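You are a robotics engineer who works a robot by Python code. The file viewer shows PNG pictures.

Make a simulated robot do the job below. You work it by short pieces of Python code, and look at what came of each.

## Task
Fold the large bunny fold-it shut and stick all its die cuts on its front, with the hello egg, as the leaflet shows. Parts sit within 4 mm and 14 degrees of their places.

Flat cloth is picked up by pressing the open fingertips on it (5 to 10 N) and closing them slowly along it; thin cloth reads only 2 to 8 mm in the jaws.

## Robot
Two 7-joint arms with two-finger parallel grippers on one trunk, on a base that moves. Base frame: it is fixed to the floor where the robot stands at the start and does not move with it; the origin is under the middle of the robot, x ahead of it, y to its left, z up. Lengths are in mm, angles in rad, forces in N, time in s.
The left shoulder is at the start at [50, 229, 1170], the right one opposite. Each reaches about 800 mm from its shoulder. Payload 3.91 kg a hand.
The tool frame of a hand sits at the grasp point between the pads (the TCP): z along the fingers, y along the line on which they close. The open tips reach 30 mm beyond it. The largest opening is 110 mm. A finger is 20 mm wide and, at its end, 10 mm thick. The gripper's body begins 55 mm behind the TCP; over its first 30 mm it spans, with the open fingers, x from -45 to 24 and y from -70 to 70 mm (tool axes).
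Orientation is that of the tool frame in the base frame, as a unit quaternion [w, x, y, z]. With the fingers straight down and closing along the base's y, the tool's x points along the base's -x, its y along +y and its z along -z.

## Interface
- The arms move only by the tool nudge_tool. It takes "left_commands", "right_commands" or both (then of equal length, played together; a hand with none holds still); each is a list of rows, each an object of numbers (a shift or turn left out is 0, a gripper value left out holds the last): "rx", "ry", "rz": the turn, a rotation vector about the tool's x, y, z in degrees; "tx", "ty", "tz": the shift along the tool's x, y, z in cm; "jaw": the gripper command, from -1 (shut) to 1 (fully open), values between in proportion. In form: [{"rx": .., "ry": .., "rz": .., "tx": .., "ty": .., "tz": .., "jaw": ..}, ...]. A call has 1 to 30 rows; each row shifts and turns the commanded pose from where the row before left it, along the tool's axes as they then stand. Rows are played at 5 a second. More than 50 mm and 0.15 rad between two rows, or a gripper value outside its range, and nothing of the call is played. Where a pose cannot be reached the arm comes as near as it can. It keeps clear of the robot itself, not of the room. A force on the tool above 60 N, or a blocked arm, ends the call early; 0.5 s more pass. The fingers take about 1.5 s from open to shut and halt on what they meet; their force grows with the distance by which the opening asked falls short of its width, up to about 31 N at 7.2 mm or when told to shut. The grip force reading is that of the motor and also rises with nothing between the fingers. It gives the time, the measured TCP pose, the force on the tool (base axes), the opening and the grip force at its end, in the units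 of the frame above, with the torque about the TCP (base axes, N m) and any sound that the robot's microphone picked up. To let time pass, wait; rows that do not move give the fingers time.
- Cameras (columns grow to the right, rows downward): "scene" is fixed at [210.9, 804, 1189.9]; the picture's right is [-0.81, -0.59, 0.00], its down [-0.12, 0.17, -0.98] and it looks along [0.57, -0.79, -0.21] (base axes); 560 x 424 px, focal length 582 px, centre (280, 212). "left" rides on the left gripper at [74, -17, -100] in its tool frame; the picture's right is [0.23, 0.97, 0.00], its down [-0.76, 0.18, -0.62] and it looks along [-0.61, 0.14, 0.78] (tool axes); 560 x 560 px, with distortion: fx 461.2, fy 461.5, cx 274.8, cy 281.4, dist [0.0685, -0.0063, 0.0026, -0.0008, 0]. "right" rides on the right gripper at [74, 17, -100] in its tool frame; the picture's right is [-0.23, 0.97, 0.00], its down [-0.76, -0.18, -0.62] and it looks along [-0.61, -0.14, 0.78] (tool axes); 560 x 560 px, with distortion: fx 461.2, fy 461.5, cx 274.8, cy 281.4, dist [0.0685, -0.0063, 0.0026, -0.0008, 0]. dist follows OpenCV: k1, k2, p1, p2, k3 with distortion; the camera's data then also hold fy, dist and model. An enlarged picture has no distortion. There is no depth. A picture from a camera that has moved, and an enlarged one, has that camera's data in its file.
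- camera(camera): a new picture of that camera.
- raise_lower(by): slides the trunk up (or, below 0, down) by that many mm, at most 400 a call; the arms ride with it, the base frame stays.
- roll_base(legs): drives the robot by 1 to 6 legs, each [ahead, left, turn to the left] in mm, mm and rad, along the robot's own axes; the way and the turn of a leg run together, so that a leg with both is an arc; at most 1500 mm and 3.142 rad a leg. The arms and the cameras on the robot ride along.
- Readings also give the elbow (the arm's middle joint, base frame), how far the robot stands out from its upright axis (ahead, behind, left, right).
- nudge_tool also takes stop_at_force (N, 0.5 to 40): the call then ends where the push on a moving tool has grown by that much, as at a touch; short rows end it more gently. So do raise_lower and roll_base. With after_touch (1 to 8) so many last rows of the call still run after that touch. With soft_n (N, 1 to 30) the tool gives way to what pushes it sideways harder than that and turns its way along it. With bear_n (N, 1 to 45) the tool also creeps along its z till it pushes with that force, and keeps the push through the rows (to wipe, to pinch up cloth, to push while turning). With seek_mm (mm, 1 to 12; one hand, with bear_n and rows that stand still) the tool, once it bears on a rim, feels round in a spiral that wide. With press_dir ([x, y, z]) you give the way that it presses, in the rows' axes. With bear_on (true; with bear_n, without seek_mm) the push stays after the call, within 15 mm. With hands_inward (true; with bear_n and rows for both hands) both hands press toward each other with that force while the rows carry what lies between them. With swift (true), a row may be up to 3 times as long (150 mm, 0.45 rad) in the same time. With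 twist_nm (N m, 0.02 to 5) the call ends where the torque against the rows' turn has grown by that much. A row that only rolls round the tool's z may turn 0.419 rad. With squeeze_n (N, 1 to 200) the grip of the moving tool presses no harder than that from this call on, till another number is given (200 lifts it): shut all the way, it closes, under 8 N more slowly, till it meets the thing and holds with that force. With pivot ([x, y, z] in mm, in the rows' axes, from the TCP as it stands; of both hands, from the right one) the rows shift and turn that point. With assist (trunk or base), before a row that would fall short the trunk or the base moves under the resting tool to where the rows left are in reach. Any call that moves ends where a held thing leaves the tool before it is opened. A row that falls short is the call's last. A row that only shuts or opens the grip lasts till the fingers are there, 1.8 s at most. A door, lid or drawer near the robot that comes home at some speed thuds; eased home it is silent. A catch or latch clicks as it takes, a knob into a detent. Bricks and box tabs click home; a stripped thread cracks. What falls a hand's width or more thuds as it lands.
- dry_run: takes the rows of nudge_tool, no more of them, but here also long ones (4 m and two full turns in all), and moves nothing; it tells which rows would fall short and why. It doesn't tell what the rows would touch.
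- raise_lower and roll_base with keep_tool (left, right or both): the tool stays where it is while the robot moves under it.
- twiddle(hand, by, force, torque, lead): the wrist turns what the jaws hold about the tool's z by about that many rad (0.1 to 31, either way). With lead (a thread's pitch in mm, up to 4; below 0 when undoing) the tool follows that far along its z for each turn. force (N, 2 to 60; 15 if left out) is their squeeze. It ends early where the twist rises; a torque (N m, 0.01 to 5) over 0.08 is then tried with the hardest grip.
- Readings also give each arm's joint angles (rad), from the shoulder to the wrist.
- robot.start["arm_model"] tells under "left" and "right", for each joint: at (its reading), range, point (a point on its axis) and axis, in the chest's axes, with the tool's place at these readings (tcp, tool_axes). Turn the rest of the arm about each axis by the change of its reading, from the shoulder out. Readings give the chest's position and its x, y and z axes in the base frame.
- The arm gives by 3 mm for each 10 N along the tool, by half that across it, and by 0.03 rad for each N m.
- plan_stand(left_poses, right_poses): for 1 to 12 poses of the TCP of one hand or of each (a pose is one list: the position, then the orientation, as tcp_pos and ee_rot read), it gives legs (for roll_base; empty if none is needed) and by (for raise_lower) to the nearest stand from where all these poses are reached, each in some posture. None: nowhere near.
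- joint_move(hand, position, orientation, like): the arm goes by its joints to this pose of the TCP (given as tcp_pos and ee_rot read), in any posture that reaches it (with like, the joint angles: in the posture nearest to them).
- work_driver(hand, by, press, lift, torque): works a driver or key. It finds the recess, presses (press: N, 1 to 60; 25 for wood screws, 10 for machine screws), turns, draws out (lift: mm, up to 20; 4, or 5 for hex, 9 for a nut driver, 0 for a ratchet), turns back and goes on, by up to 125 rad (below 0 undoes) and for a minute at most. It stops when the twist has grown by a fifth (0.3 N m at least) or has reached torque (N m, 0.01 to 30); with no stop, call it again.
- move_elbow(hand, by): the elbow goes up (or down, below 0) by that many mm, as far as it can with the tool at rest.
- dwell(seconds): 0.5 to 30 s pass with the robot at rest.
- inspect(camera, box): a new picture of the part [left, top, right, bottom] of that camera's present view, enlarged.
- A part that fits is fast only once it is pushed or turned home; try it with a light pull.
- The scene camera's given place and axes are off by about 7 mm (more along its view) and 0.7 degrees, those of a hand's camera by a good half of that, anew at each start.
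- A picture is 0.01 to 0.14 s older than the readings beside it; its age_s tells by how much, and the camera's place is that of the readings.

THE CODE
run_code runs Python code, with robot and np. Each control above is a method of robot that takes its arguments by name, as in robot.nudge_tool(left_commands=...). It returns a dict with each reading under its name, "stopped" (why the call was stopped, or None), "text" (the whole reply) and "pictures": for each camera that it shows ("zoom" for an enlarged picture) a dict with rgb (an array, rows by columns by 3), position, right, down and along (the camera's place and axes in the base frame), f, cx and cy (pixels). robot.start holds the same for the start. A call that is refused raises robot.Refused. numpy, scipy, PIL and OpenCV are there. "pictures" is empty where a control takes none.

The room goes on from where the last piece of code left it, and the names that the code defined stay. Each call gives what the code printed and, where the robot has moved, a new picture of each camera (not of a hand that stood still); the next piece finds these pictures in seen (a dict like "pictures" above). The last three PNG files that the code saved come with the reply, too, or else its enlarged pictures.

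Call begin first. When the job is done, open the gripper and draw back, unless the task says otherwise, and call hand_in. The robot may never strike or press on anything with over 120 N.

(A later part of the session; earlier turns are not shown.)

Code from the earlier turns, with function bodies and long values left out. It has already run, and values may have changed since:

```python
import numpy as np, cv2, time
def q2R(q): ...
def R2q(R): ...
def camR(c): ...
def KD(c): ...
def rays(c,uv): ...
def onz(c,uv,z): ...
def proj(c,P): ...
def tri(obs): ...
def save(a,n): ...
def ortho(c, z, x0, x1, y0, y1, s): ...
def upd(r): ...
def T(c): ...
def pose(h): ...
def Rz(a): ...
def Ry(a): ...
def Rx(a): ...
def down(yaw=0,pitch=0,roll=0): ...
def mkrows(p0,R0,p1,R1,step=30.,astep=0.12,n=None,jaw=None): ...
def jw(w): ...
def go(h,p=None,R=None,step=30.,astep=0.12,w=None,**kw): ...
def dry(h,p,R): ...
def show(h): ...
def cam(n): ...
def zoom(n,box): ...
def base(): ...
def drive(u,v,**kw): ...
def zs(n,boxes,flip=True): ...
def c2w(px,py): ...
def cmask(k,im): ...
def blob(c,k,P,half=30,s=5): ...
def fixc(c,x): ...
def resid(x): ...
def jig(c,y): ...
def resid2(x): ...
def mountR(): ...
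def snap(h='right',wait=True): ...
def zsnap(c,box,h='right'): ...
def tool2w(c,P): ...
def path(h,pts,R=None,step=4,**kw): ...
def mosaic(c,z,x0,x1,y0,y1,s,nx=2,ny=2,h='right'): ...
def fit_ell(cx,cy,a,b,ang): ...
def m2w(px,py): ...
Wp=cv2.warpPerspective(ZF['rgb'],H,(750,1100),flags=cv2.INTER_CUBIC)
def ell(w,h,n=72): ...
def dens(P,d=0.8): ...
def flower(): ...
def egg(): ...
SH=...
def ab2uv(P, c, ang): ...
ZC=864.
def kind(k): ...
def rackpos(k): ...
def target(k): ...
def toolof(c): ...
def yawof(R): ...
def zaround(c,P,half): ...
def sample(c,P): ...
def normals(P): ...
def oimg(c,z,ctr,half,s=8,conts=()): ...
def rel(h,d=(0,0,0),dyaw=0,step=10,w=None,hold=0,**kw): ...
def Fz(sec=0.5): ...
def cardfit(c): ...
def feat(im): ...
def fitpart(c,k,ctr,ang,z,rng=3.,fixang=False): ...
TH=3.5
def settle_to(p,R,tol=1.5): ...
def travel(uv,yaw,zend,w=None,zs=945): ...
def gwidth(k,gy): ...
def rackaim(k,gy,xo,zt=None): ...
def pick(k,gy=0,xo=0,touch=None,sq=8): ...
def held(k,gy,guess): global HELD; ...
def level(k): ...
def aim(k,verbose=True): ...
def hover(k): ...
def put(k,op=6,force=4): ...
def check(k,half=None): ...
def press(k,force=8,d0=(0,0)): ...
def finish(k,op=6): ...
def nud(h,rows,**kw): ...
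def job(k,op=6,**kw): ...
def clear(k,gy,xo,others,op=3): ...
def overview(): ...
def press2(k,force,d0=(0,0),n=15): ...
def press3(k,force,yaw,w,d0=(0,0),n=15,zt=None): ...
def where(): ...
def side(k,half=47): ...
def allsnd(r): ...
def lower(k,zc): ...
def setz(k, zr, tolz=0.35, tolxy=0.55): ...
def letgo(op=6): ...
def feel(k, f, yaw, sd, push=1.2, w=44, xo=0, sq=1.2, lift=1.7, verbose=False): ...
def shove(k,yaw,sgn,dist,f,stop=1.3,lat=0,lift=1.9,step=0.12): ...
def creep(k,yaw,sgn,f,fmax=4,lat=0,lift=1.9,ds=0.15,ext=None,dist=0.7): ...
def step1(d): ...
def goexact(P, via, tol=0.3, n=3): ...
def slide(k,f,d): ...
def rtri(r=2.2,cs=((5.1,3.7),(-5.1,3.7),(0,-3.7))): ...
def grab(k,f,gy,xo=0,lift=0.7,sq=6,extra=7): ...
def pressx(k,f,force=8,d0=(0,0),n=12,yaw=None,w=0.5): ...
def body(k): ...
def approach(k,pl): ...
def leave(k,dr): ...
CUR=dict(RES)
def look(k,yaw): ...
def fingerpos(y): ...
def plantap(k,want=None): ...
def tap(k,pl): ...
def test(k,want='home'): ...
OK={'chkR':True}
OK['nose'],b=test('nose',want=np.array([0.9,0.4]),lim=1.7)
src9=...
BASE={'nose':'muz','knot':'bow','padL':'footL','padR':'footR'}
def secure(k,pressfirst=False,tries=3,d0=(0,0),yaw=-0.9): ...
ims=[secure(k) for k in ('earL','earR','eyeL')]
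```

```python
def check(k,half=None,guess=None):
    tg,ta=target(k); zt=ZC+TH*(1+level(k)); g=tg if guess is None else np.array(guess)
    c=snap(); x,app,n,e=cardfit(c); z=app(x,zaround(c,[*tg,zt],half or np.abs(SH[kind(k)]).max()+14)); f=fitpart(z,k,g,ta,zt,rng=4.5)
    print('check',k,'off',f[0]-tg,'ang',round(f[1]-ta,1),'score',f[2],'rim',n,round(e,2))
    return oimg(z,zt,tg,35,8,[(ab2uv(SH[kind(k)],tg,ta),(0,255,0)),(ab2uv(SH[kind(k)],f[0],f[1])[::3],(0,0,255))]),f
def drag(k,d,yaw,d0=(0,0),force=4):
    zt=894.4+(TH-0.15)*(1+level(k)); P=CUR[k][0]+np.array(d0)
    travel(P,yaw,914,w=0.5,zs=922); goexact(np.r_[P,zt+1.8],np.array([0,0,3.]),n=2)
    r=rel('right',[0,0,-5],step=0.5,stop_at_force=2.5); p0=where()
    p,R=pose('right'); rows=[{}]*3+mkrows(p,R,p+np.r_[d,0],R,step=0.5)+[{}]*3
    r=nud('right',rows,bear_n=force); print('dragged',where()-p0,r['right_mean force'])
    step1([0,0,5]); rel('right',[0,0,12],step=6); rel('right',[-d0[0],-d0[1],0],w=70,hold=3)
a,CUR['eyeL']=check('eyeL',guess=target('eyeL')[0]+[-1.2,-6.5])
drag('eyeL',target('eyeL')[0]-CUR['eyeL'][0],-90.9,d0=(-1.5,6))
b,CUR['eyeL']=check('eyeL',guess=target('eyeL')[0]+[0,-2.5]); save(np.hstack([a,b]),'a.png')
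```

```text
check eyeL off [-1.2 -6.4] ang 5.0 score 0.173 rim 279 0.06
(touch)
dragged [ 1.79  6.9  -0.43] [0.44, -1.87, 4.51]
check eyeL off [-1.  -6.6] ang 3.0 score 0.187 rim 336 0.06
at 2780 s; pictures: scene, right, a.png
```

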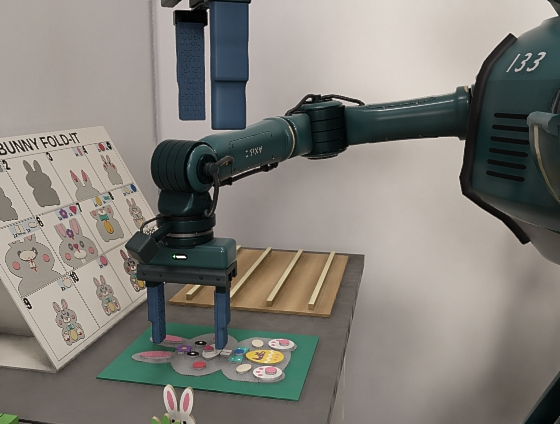

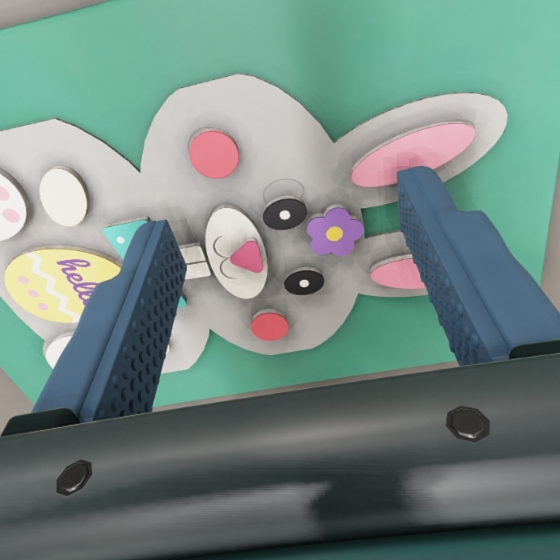

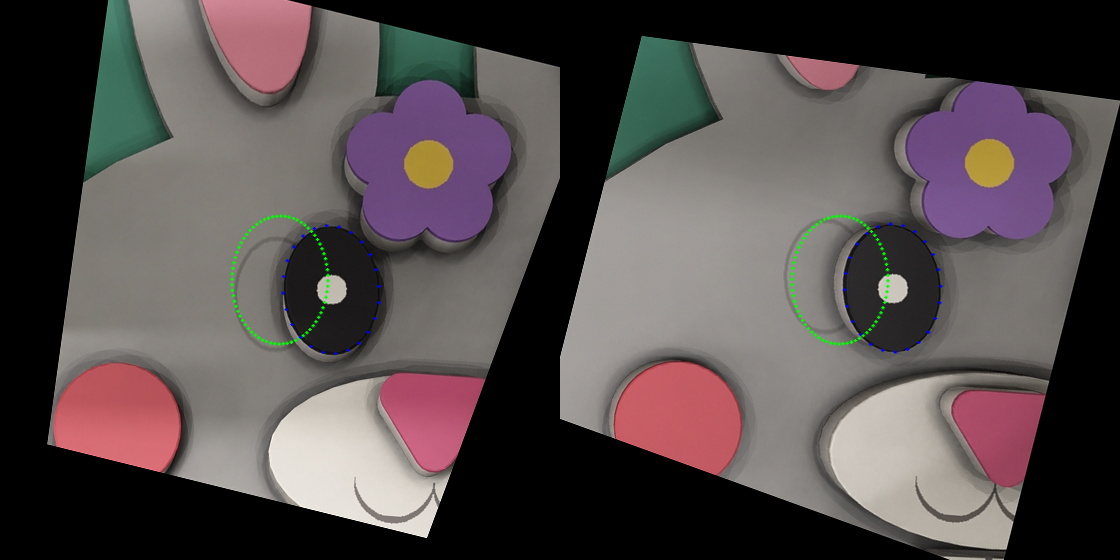

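```python
def toolpt(q):
    c=snap(); x,app,n,e=cardfit(c); tp,tR=toolof(app(x)); return tp+tR@np.array(q,float)
Rt=down(-90.9,15); Q=np.array([10,-23,30.]); e0=CUR['eyeL'][0]
G=np.r_[e0+[-1.3,-(6+3.2)],865.8]
rel('right',[0,0,12]); print(dry('right',G+[0,0,25]-Rt@Q,Rt))
go('right',G+[0,0,25]-Rt@Q,Rt,w=36,step=8,astep=0.08)
step1(G+[0,0,14]-toolpt(Q)); step1(G+[0,0,6]-toolpt(Q)); q=toolpt(Q); print(q-G); step1(G+[0,0,3]-q); q=toolpt(Q); print(q-G,Fz())
r=rel('right',G-q,step=0.8,stop_at_force=2); q=toolpt(Q); print(q-G,Fz())
a,f=check('eyeL',guess=e0); save(a,'a.png'); save(side('eyeL'),'b.png')
```

```text
every row is in reach
[-0.22 -1.27  6.27]
[-0.64  0.77  2.25] [ 0.29 -0.05  0.04]
[0.28 0.02 0.28] [0.33 0.35 0.09]
check eyeL off [-1.1 -6.5] ang 5.0 score 0.169 rim 286 0.1
at 2790 s; pictures: scene, right, a.png, b.png
```

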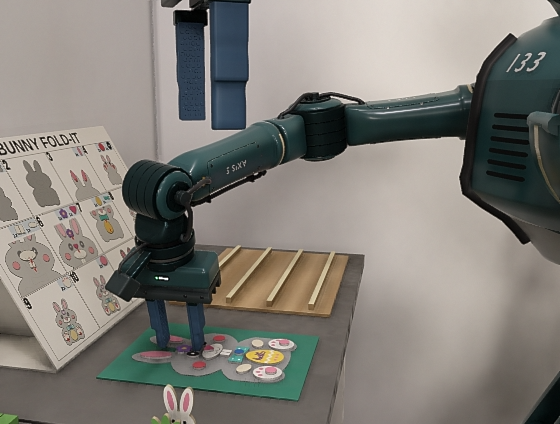

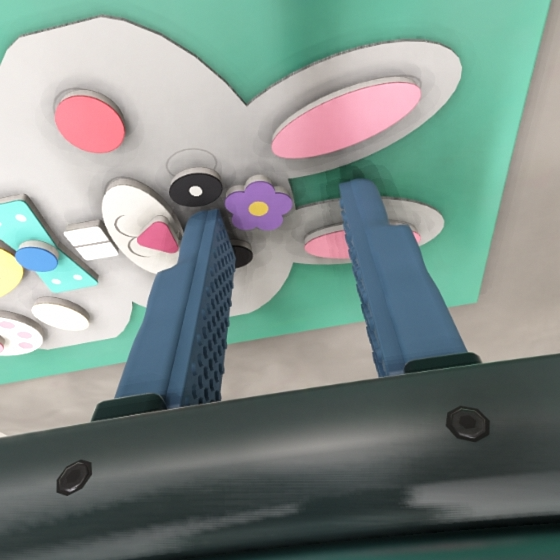

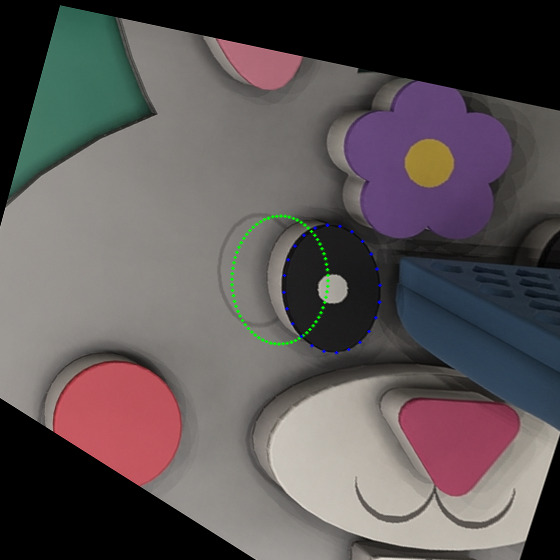

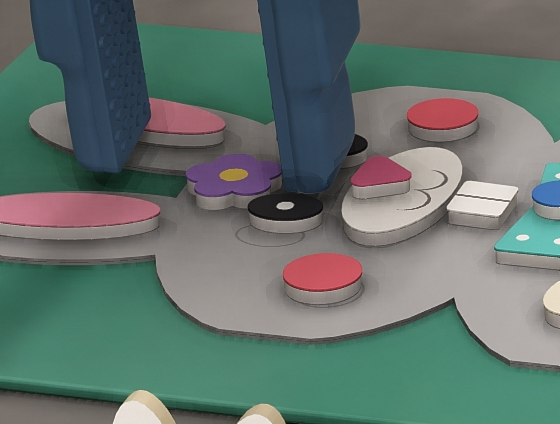

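```python
tg=target('eyeL')[0]; g=e0.copy()
for i in range(14):
    q=toolpt(Q); d=tg-g
    if d[1]<0.6: break
    step1([np.clip(0.15*d[0]+0.3*(G[0]+0.12*(q[1]-G[1])-q[0]),-.4,.4),min(1.0,d[1]),np.clip(865.9-q[2],-.4,.4)]); F=Fz()
    a,f=check('eyeL',guess=g+[0,1]); g=f[0]; print('   F',F,'finger',toolpt(Q)-G)
    if np.linalg.norm(F)>5: break
CUR['eyeL']=f
step1([0,-2.5,0]); rel('right',[0,0,20],step=3); save(a,'a.png')
```

```text
check eyeL off [-1.2 -6.5] ang 4.0 score 0.158 rim 284 0.13
   F [-0.06 -0.05 -0.29] finger [ 1.13  1.16 -0.61]
check eyeL off [-1.2 -6.5] ang 5.5 score 0.161 rim 284 0.11
   F [-0.24  0.1  -0.39] finger [ 0.96  2.09 -0.68]
check eyeL off [-1.2 -6.5] ang 3.5 score 0.139 rim 284 0.14
   F [ 0.05  0.23 -0.18] finger [0.76 3.12 0.41]
check eyeL off [-1.1  -6.15] ang 9.5 score 0.125 rim 278 0.13
   F [ 0.06 -1.87  1.37] finger [ 0.69  3.73 -0.05]
check eyeL off [-1.6  -3.25] ang 3.5 score 0.174 rim 268 0.12
   F [-0.41 -0.01  0.08] finger [0.41 5.73 0.02]
check eyeL off [-1.7  -2.75] ang 5.5 score 0.147 rim 274 0.1
   F [-0.12  0.11  0.5 ] finger [ 0.25  6.76 -0.95]
check eyeL off [-1.55 -2.  ] ang 7.0 score 0.142 rim 273 0.1
   F [-0.15  0.06 -0.04] finger [ 0.99  7.89 -0.07]
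check eyeL off [-1.65 -1.  ] ang 7.5 score 0.143 rim 275 0.11
   F [ 0.18  0.11 -0.17] finger [ 0.79  8.84 -0.12]
check eyeL off [-1.5   0.25] ang 6.0 score 0.14 rim 265 0.12
   F [-0.43 -0.13 -0.02] finger [ 1.62  9.92 -0.15]
at 2815 s; pictures: scene, right, a.png
```

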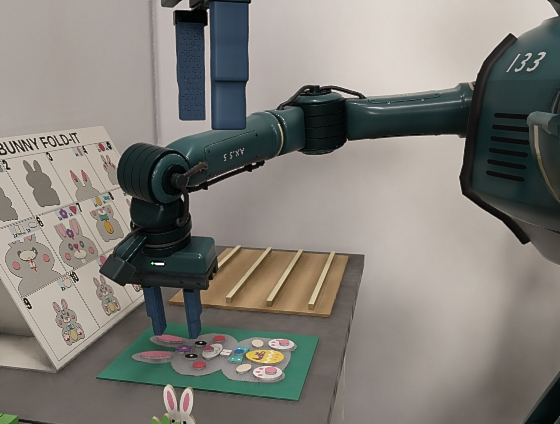

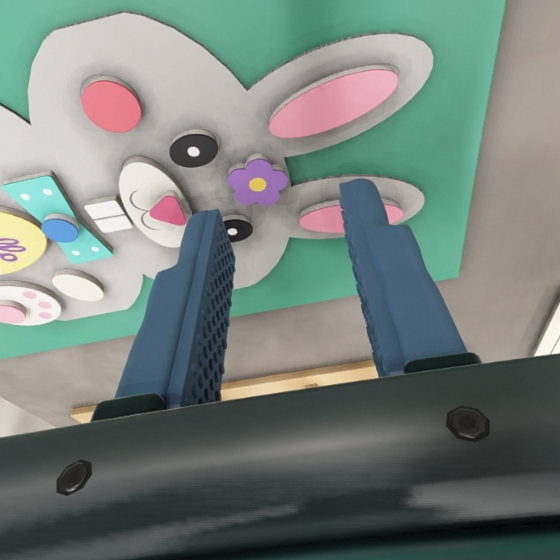

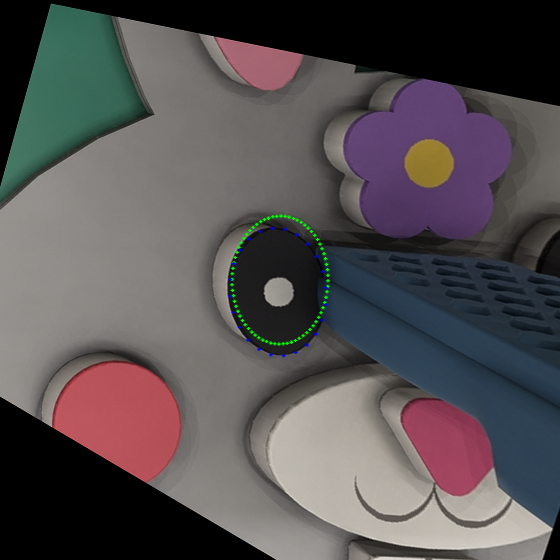

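```python
rel('right',[0,0,10]); p,R=pose('right'); go('right',np.r_[p[:2],930],down(-45),astep=0.08)
D0={'teeth':(-2.5,0),'eyeL':(0,1.5),'eyeR':(0,-1),'nose':(1,0),'flow':(1.5,0)}
YW={'teeth':-90.9}
def final(k):
    look(k,YW.get(k,-0.9)); pressx(k,CUR[k],force=9,d0=D0.get(k,(0,0)),n=15); im,CUR[k]=check(k)
    if k in BASE: _,CUR[BASE[k]]=check(BASE[k])
    return im
ims=[final(k) for k in ('chkL','eyeL','eyeR','teeth','flow','nose')]
save(np.vstack([np.hstack(ims[:3]),np.hstack(ims[3:])]),'a.png')
```

```text
check chkL off [ 1.15 -1.1 ] ang 0.0 score 0.225 rim 287 0.06
(touch)
pressed chkL [0.16, -1.91, 8.66] tip z 867.9 at [ 0.41 -0.24]
check chkL off [ 1.25 -1.  ] ang 0.0 score 0.227 rim 290 0.07
check eyeL off [-1.65  0.25] ang 5.5 score 0.191 rim 284 0.06
(touch)
pressed eyeL [-0.56, -0.76, 8.76] tip z 868.1 at [-0.65  0.52]
check eyeL off [-1.65 -0.1 ] ang 5.0 score 0.195 rim 283 0.05
check eyeR off [-0.4  -0.45] ang -5.5 score 0.19 rim 271 0.06
(touch)
pressed eyeR [-0.72, -1.63, 8.64] tip z 867.9 at [0.02 0.35]
check eyeR off [-0.4 -0.4] ang -5.5 score 0.197 rim 275 0.05
check teeth off [0.  0.1] ang -1.5 score 0.208 rim 283 0.06
(touch)
pressed teeth [0.03, -1.09, 7.95] tip z 870.2 at [-0.35  0.77]
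check teeth off [0.  0.1] ang -1.5 score 0.206 rim 264 0.06
check flow off [-0.35  0.6 ] ang 0.0 score 0.225 rim 293 0.07
(touch)
pressed flow [0.11, -1.1, 8.79] tip z 867.9 at [-0.33  0.36]
check flow off [-0.25  0.6 ] ang 0.0 score 0.226 rim 269 0.1
check nose off [-0.5  0. ] ang -3.0 score 0.218 rim 324 0.06
(touch)
pressed nose [-0.04, -1.36, 8.73] tip z 871.6 at [-0.66  0.22]
check nose off [-0.5  0. ] ang -3.0 score 0.22 rim 323 0.09
check muz off [-0.5 -0.9] ang -3.5 score 0.208 rim 323 0.11
at 2946 s; pictures: scene, right, a.png
```

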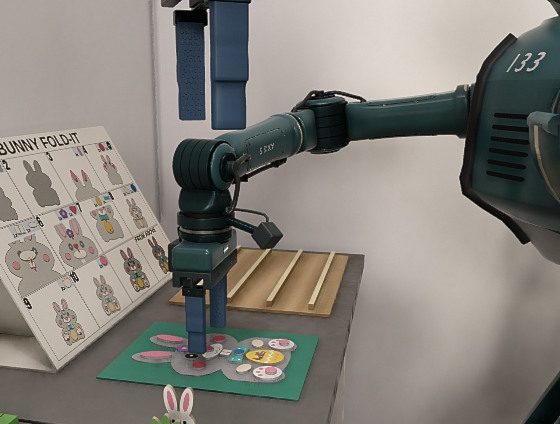

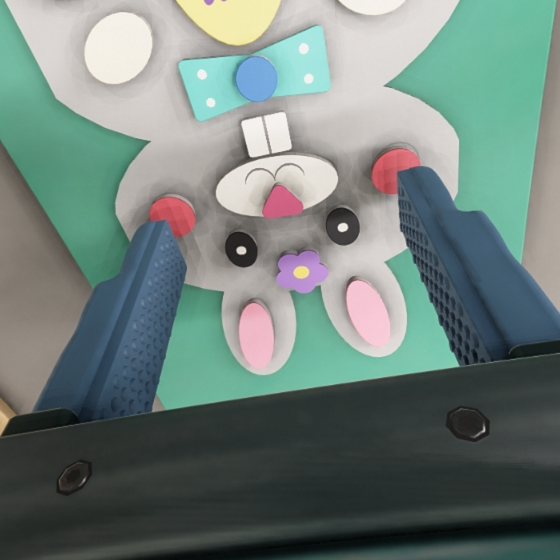

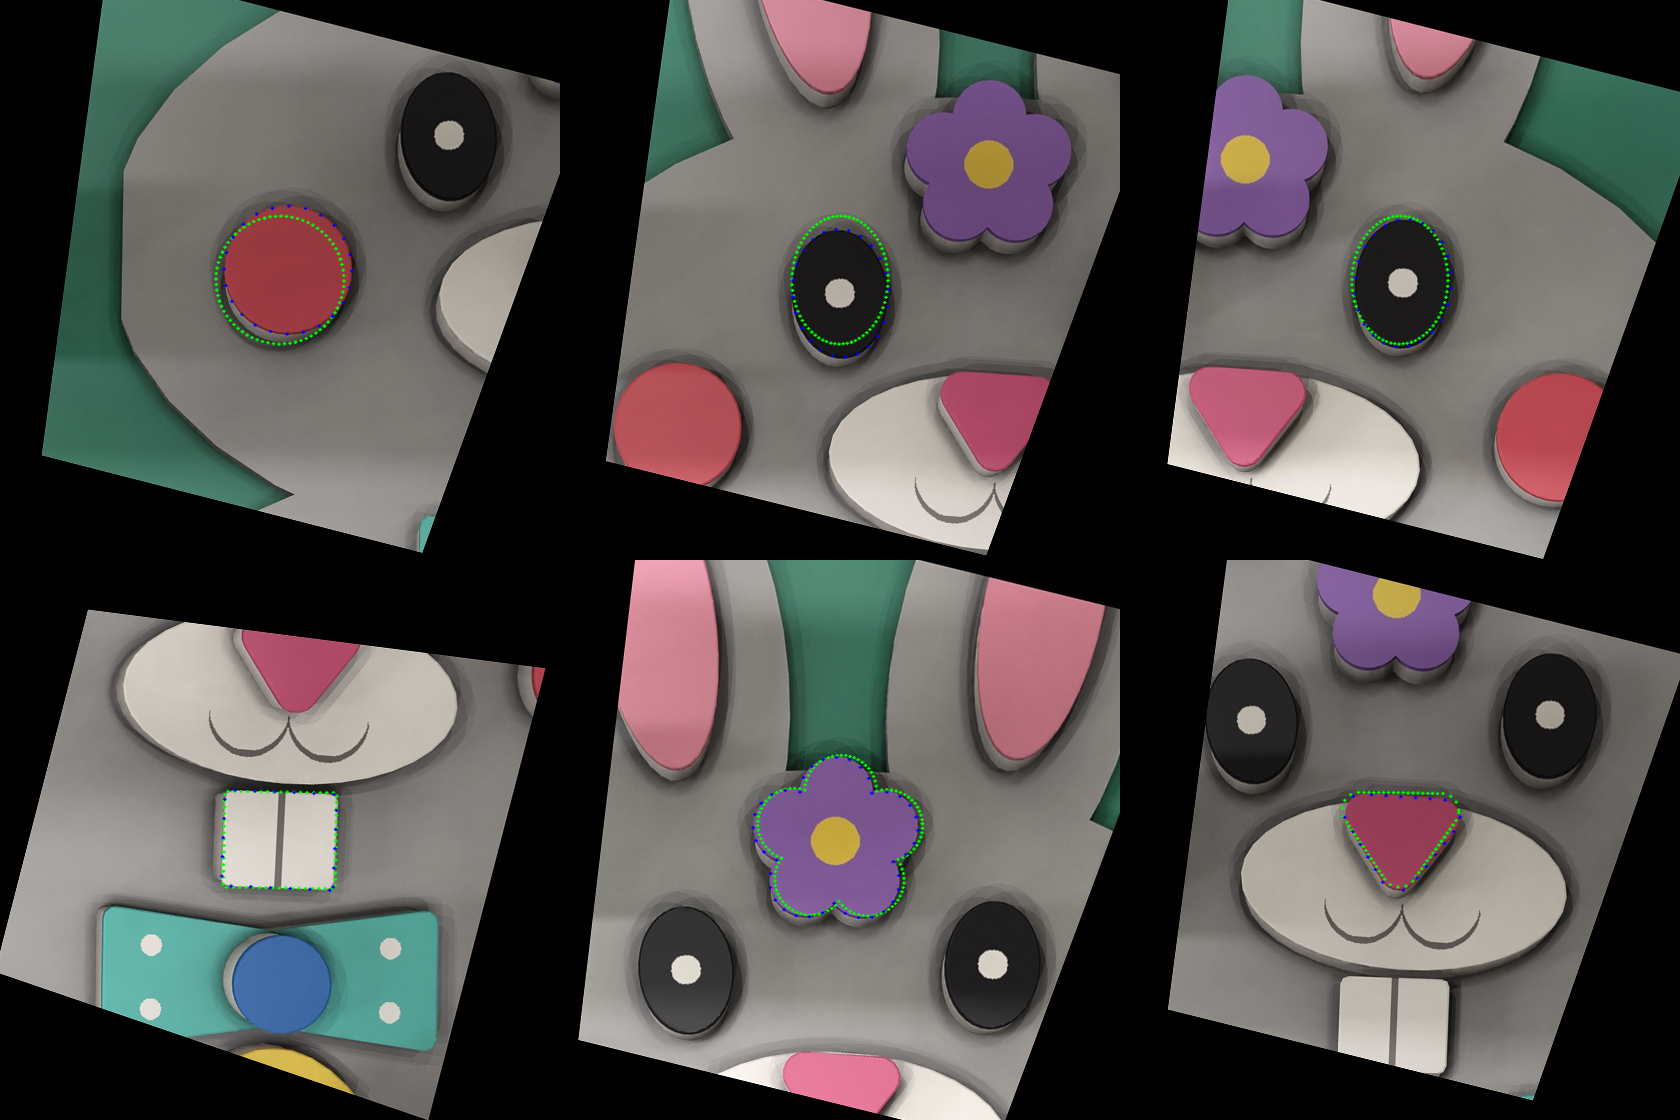

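```python
D0['teeth']=(1.0,0); D0['padL']=(1,0); D0['padR']=(1,0); D0['pawL']=(0,1); D0['pawR']=(0,-1); D0['egg']=(-2,0)
ims=[final(k) for k in ('teeth','egg','knot','pawL','pawR','padL','padR')]
save(np.vstack([np.hstack(ims[:3]),np.hstack(ims[3:6])]),'a.png'); save(ims[6],'b.png')
```

```text
check teeth off [0.  0.1] ang -1.5 score 0.207 rim 284 0.06
(touch)
pressed teeth [-0.44, -1.69, 8.7] tip z 868.2 at [ 0.56 -0.1 ]
check teeth off [0.  0.1] ang -1.5 score 0.206 rim 267 0.06
check egg off [2.25 0.6 ] ang 1.5 score 0.128 rim 199 0.08
(touch)
pressed egg [0.14, -1.8, 8.4] tip z 868.1 at [-0.04 -0.26]
check egg off [2.15 0.15] ang -2.0 score 0.126 rim 174 0.05
check knot off [-0.1  1.5] ang 0.0 score 0.224 rim 239 0.08
(touch)
pressed knot [-0.78, -0.47, 8.51] tip z 871.6 at [ 0.66 -0.24]
check knot off [0.   1.35] ang 0.0 score 0.219 rim 231 0.12
check bow off [0.  0.9] ang 0.0 score 0.149 rim 232 0.13
check pawL off [-0.5   0.75] ang 0.0 score 0.215 rim 241 0.06
(touch)
pressed pawL [-0.16, -1.43, 8.63] tip z 868.0 at [-0.02  0.08]
check pawL off [-0.5   0.75] ang 0.0 score 0.215 rim 209 0.06
check pawR off [-0.1   0.35] ang 0.0 score 0.217 rim 245 0.08
(touch)
pressed pawR [-0.65, -0.07, 8.69] tip z 868.1 at [0.95 0.05]
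check pawR off [-0.15  0.4 ] ang 0.0 score 0.221 rim 208 0.06
check padL off [0.75 1.1 ] ang 0.0 score 0.233 rim 194 0.07
(touch)
pressed padL [0.19, -1.61, 8.68] tip z 871.6 at [-0.27  0.03]
check padL off [0.9 1.1] ang 0.0 score 0.232 rim 192 0.06
check footL off [0.75 0.4 ] ang -2.0 score 0.198 rim 192 0.06
check padR off [0.4  0.35] ang 0.0 score 0.233 rim 166 0.07
(touch)
pressed padR [-0.34, -1.19, 8.72] tip z 871.5 at [-0.57  0.74]
check padR off [0.4  0.35] ang 0.0 score 0.232 rim 163 0.05
check footR off [0.25 0.85] ang -1.5 score 0.195 rim 163 0.05
at 3099 s; pictures: scene, right, a.png, b.png
```

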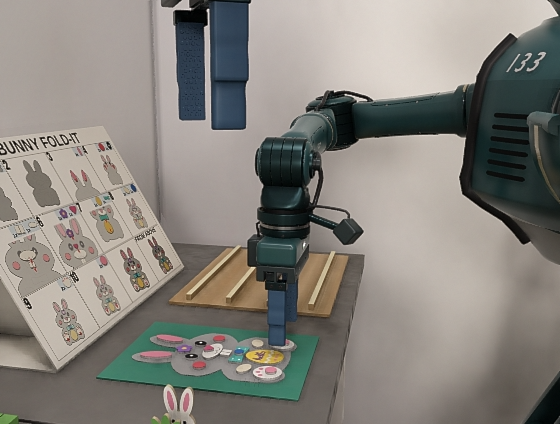

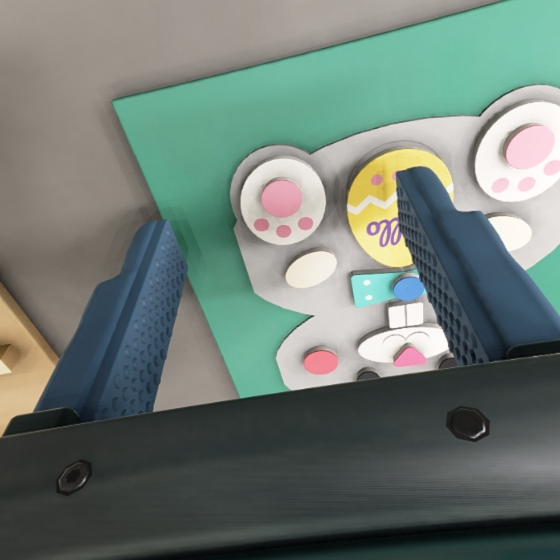

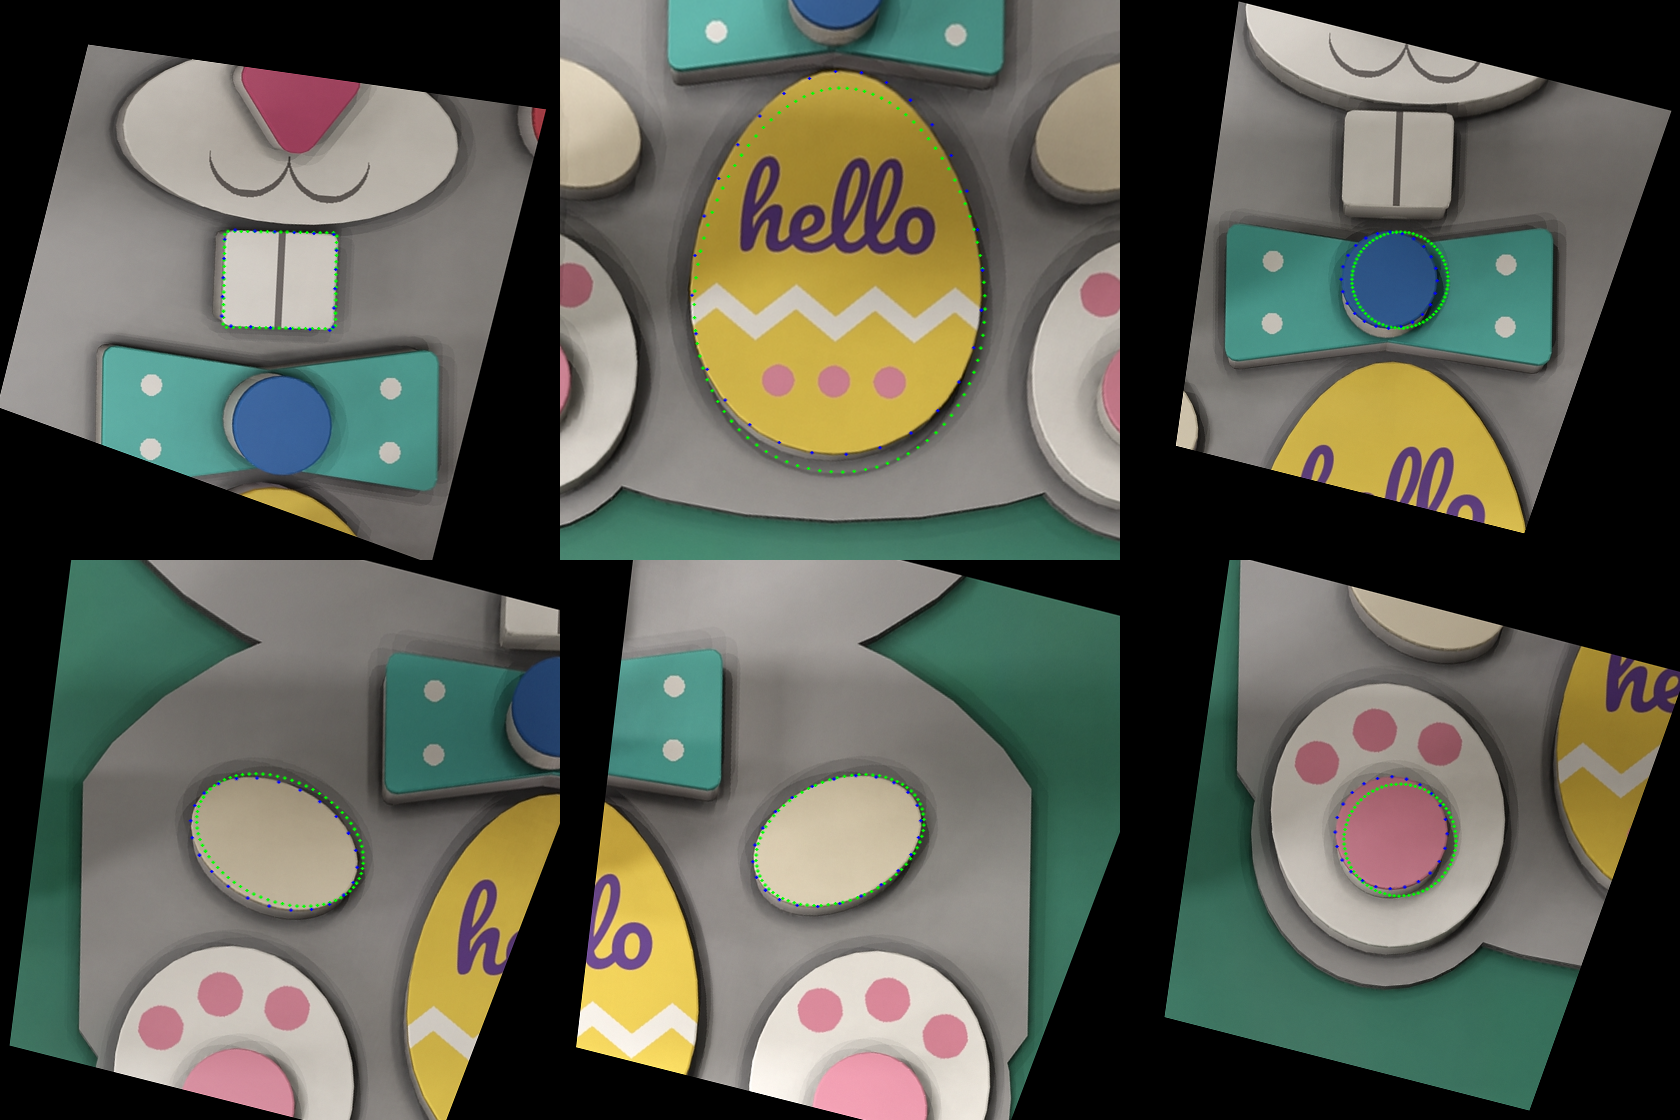

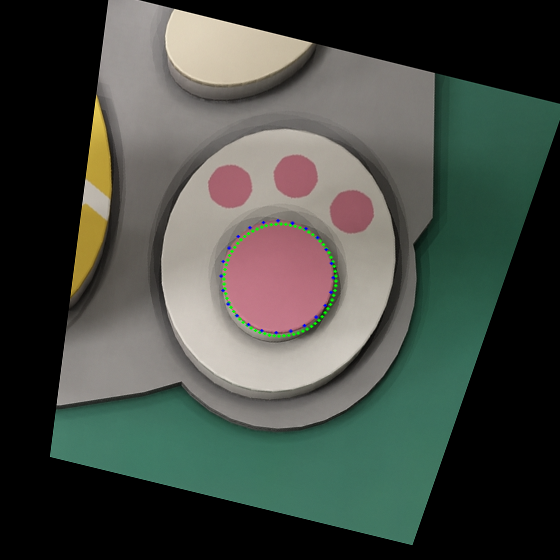

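```python
for top,w,du in (('nose',22,-3.8),('knot',20,0),('padL',21,0),('padR',21,0)):
    b=BASE[top]
    pressx(b,CUR[top],force=9,d0=(du,0),n=15,yaw=-0.9,w=w)
    _,CUR[top]=check(top); pressx(top,CUR[top],force=8,d0=D0.get(top,(0,0)),n=12); _,CUR[top]=check(top); _,CUR[b]=check(b)
```

```text
(touch)
pressed muz [-0.4, -1.55, 8.8] tip z 868.1 at [-0.71 -0.22]
check nose off [-0.6  0. ] ang -2.0 score 0.22 rim 324 0.07
(touch)
pressed nose [-0.12, -1.35, 7.87] tip z 871.6 at [-0.01  0.77]
check nose off [-0.5  0. ] ang -3.0 score 0.218 rim 323 0.07
check muz off [-0.6 -0.9] ang -3.5 score 0.206 rim 323 0.07
(touch)
pressed bow [-0.16, -1.72, 8.69] tip z 868.1 at [-0.58 -0.25]
check knot off [-0.1  1.4] ang 0.0 score 0.217 rim 214 0.06
(touch)
pressed knot [-0.1, -1.21, 7.71] tip z 871.6 at [0.31 0.89]
check knot off [-0.25  1.4 ] ang 0.0 score 0.219 rim 233 0.06
check bow off [-0.15  0.9 ] ang 0.0 score 0.147 rim 235 0.07
(touch)
pressed footL [-0.09, -1.52, 8.69] tip z 868.2 at [0.27 0.6 ]
check padL off [0.75 1.15] ang 0.0 score 0.233 rim 189 0.05
(touch)
pressed padL [-0.19, -1.17, 7.4] tip z 871.8 at [ 0.52 -0.42]
check padL off [0.85 1.15] ang 0.0 score 0.233 rim 193 0.05
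check footL off [0.75 0.5 ] ang -3.0 score 0.198 rim 193 0.08
(touch)
pressed footR [-1.34, 0.01, 8.6] tip z 868.1 at [-0.92  0.3 ]
check padR off [0.4  0.35] ang 0.0 score 0.235 rim 155 0.05
(touch)
pressed padR [0.0, -1.1, 7.7] tip z 871.7 at [-0.5   0.18]
check padR off [0.5  0.25] ang 0.0 score 0.231 rim 162 0.05
check footR off [0.25 0.85] ang -0.5 score 0.198 rim 162 0.06
at 3235 s; pictures: scene, 4712_zoom.png, 4737_zoom.png, 4740_zoom.png
```

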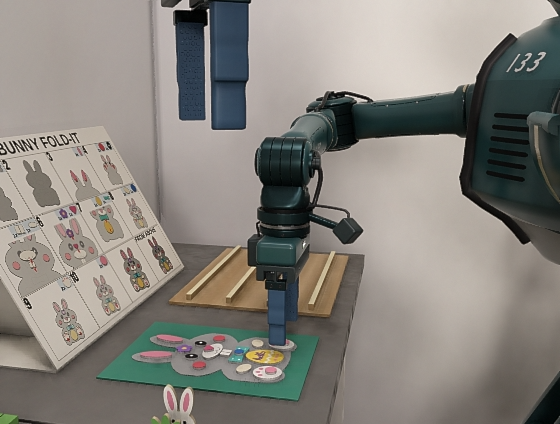

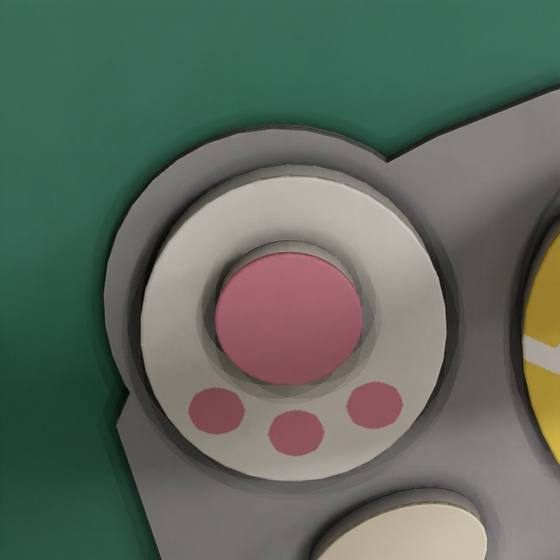

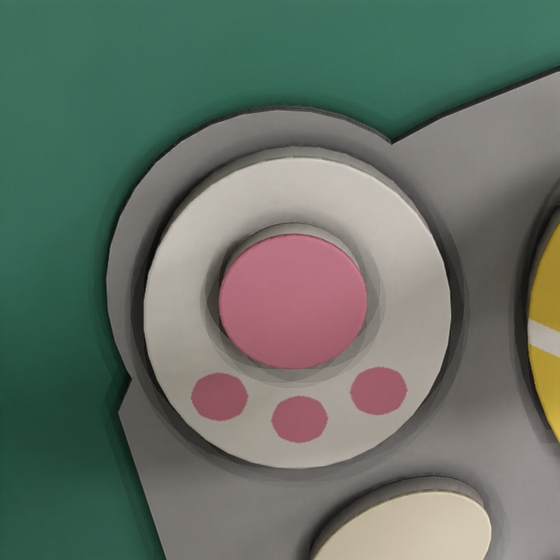

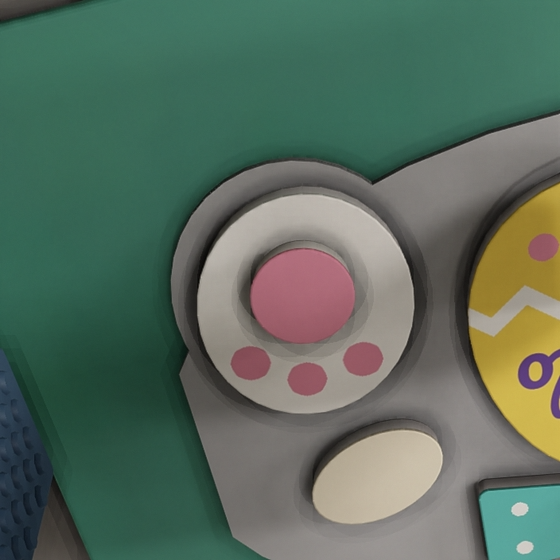

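```python
rel('right',[0,0,40],w=110)
go('right',[730,-42,1040],down(0,-22))
M,RES=overview(); save(np.hstack([M,Wp]),'a.png')
go('right',[640,-230,1150],down(0,0),w=110); upd(robot.dwell(seconds=5)); show('right'); show('left')
save(zoom('scene',[120,315,310,395])['rgb'],'b.png')
```

```text
[ 1.96  1.69 -0.6   0.03] 485 0.09460145022330821
earL [-1.75 -0.25] 1.8 ang 0.0 0.221
earR [ 0.1 -1. ] 1.0 ang -0.5 0.224
eyeL [-1.4   0.25] 1.4 ang 5.0 0.157
eyeR [-0.1  0. ] 0.1 ang -4.5 0.149
chkL [ 1.5 -0.9] 1.7 ang 0.0 0.217
chkR [0.85 0.85] 1.2 ang 0.0 0.224
muz [-0.4  -0.75] 0.8 ang -3.5 0.17
teeth [0.15 0.35] 0.4 ang -1.0 0.212
nose [-0.25  0.2 ] 0.3 ang -2.5 0.208
flow [-0.15  0.65] 0.7 ang 0.0 0.233
bow [0.25 1.15] 1.2 ang 0.0 0.174
egg [2.75 0.4 ] 2.8 ang -2.0 0.152
knot [0.35 1.5 ] 1.5 ang 0.0 0.159
pawL [-0.1   0.75] 0.8 ang 0.0 0.2
pawR [0.35 0.5 ] 0.6 ang -0.5 0.216
footL [1.25 0.5 ] 1.3 ang -4.5 0.194
footR [0.75 1.  ] 1.2 ang 1.0 0.213
padL [1.5 1.1] 1.9 ang 0.0 0.227
padR [1.1 0.5] 1.2 ang 0.0 0.229
right p [ 639.02 -227.72 1151.8 ] yaw,pitch,roll [-0.08 -0.05 -0.22] F [ 0.03  0.54 -0.7 ] w 110.0 g 0.1 elb [ 523.21 -488.61 1255.5 ] q [ 1.96  0.89 -1.44  2.04 -1.14  1.84 -1.92]
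left p [ 654.04  240.7  1197.7 ] yaw,pitch,roll [29.97  0.26 -0.  ] F [0.23 1.21 0.3 ] w 109.8 g 0.0 elb [ 480.78  453.86 1275.5 ] q [ 2.18  1.03 -1.59  1.89 -1.1   1.94 -1.68]
at 3245 s; pictures: scene, right, a.png, b.png
```

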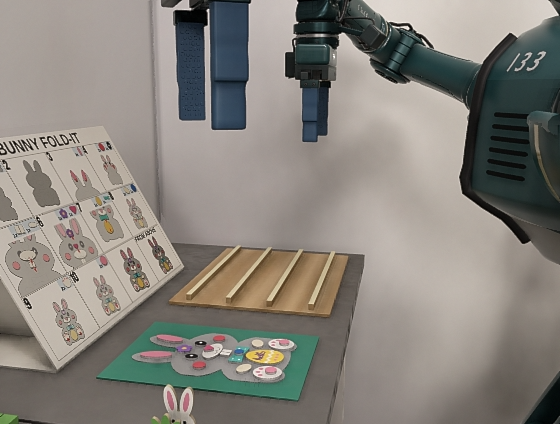

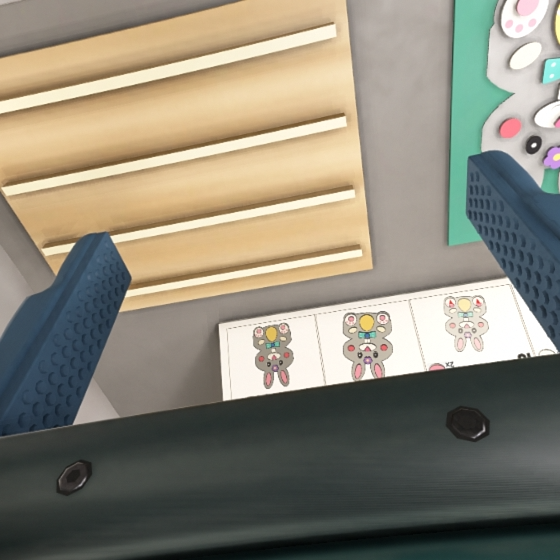

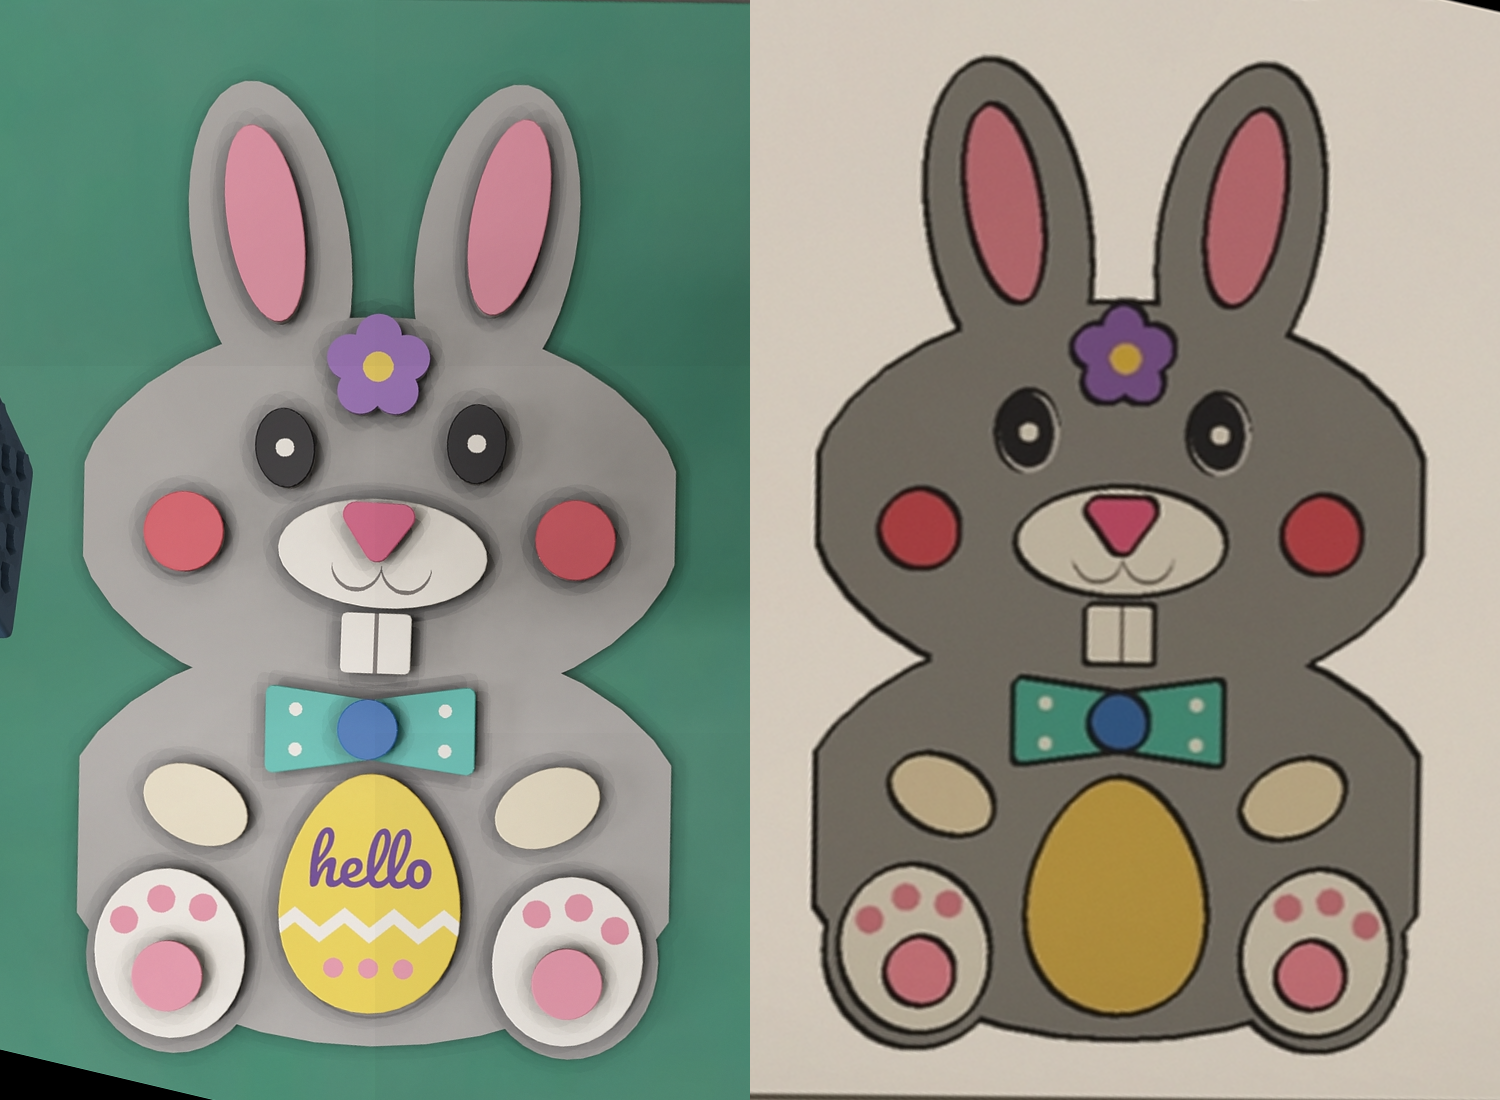

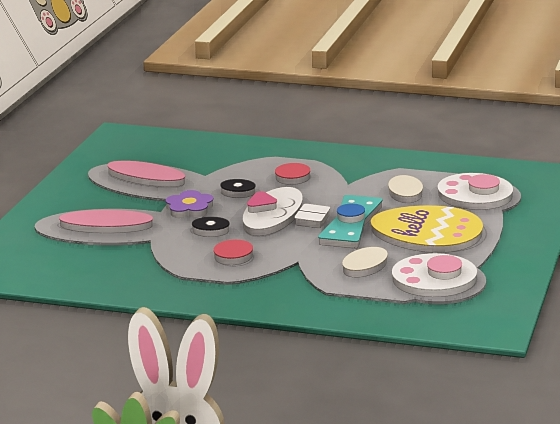

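Request:
hand_in()

```text
Handed in.
```

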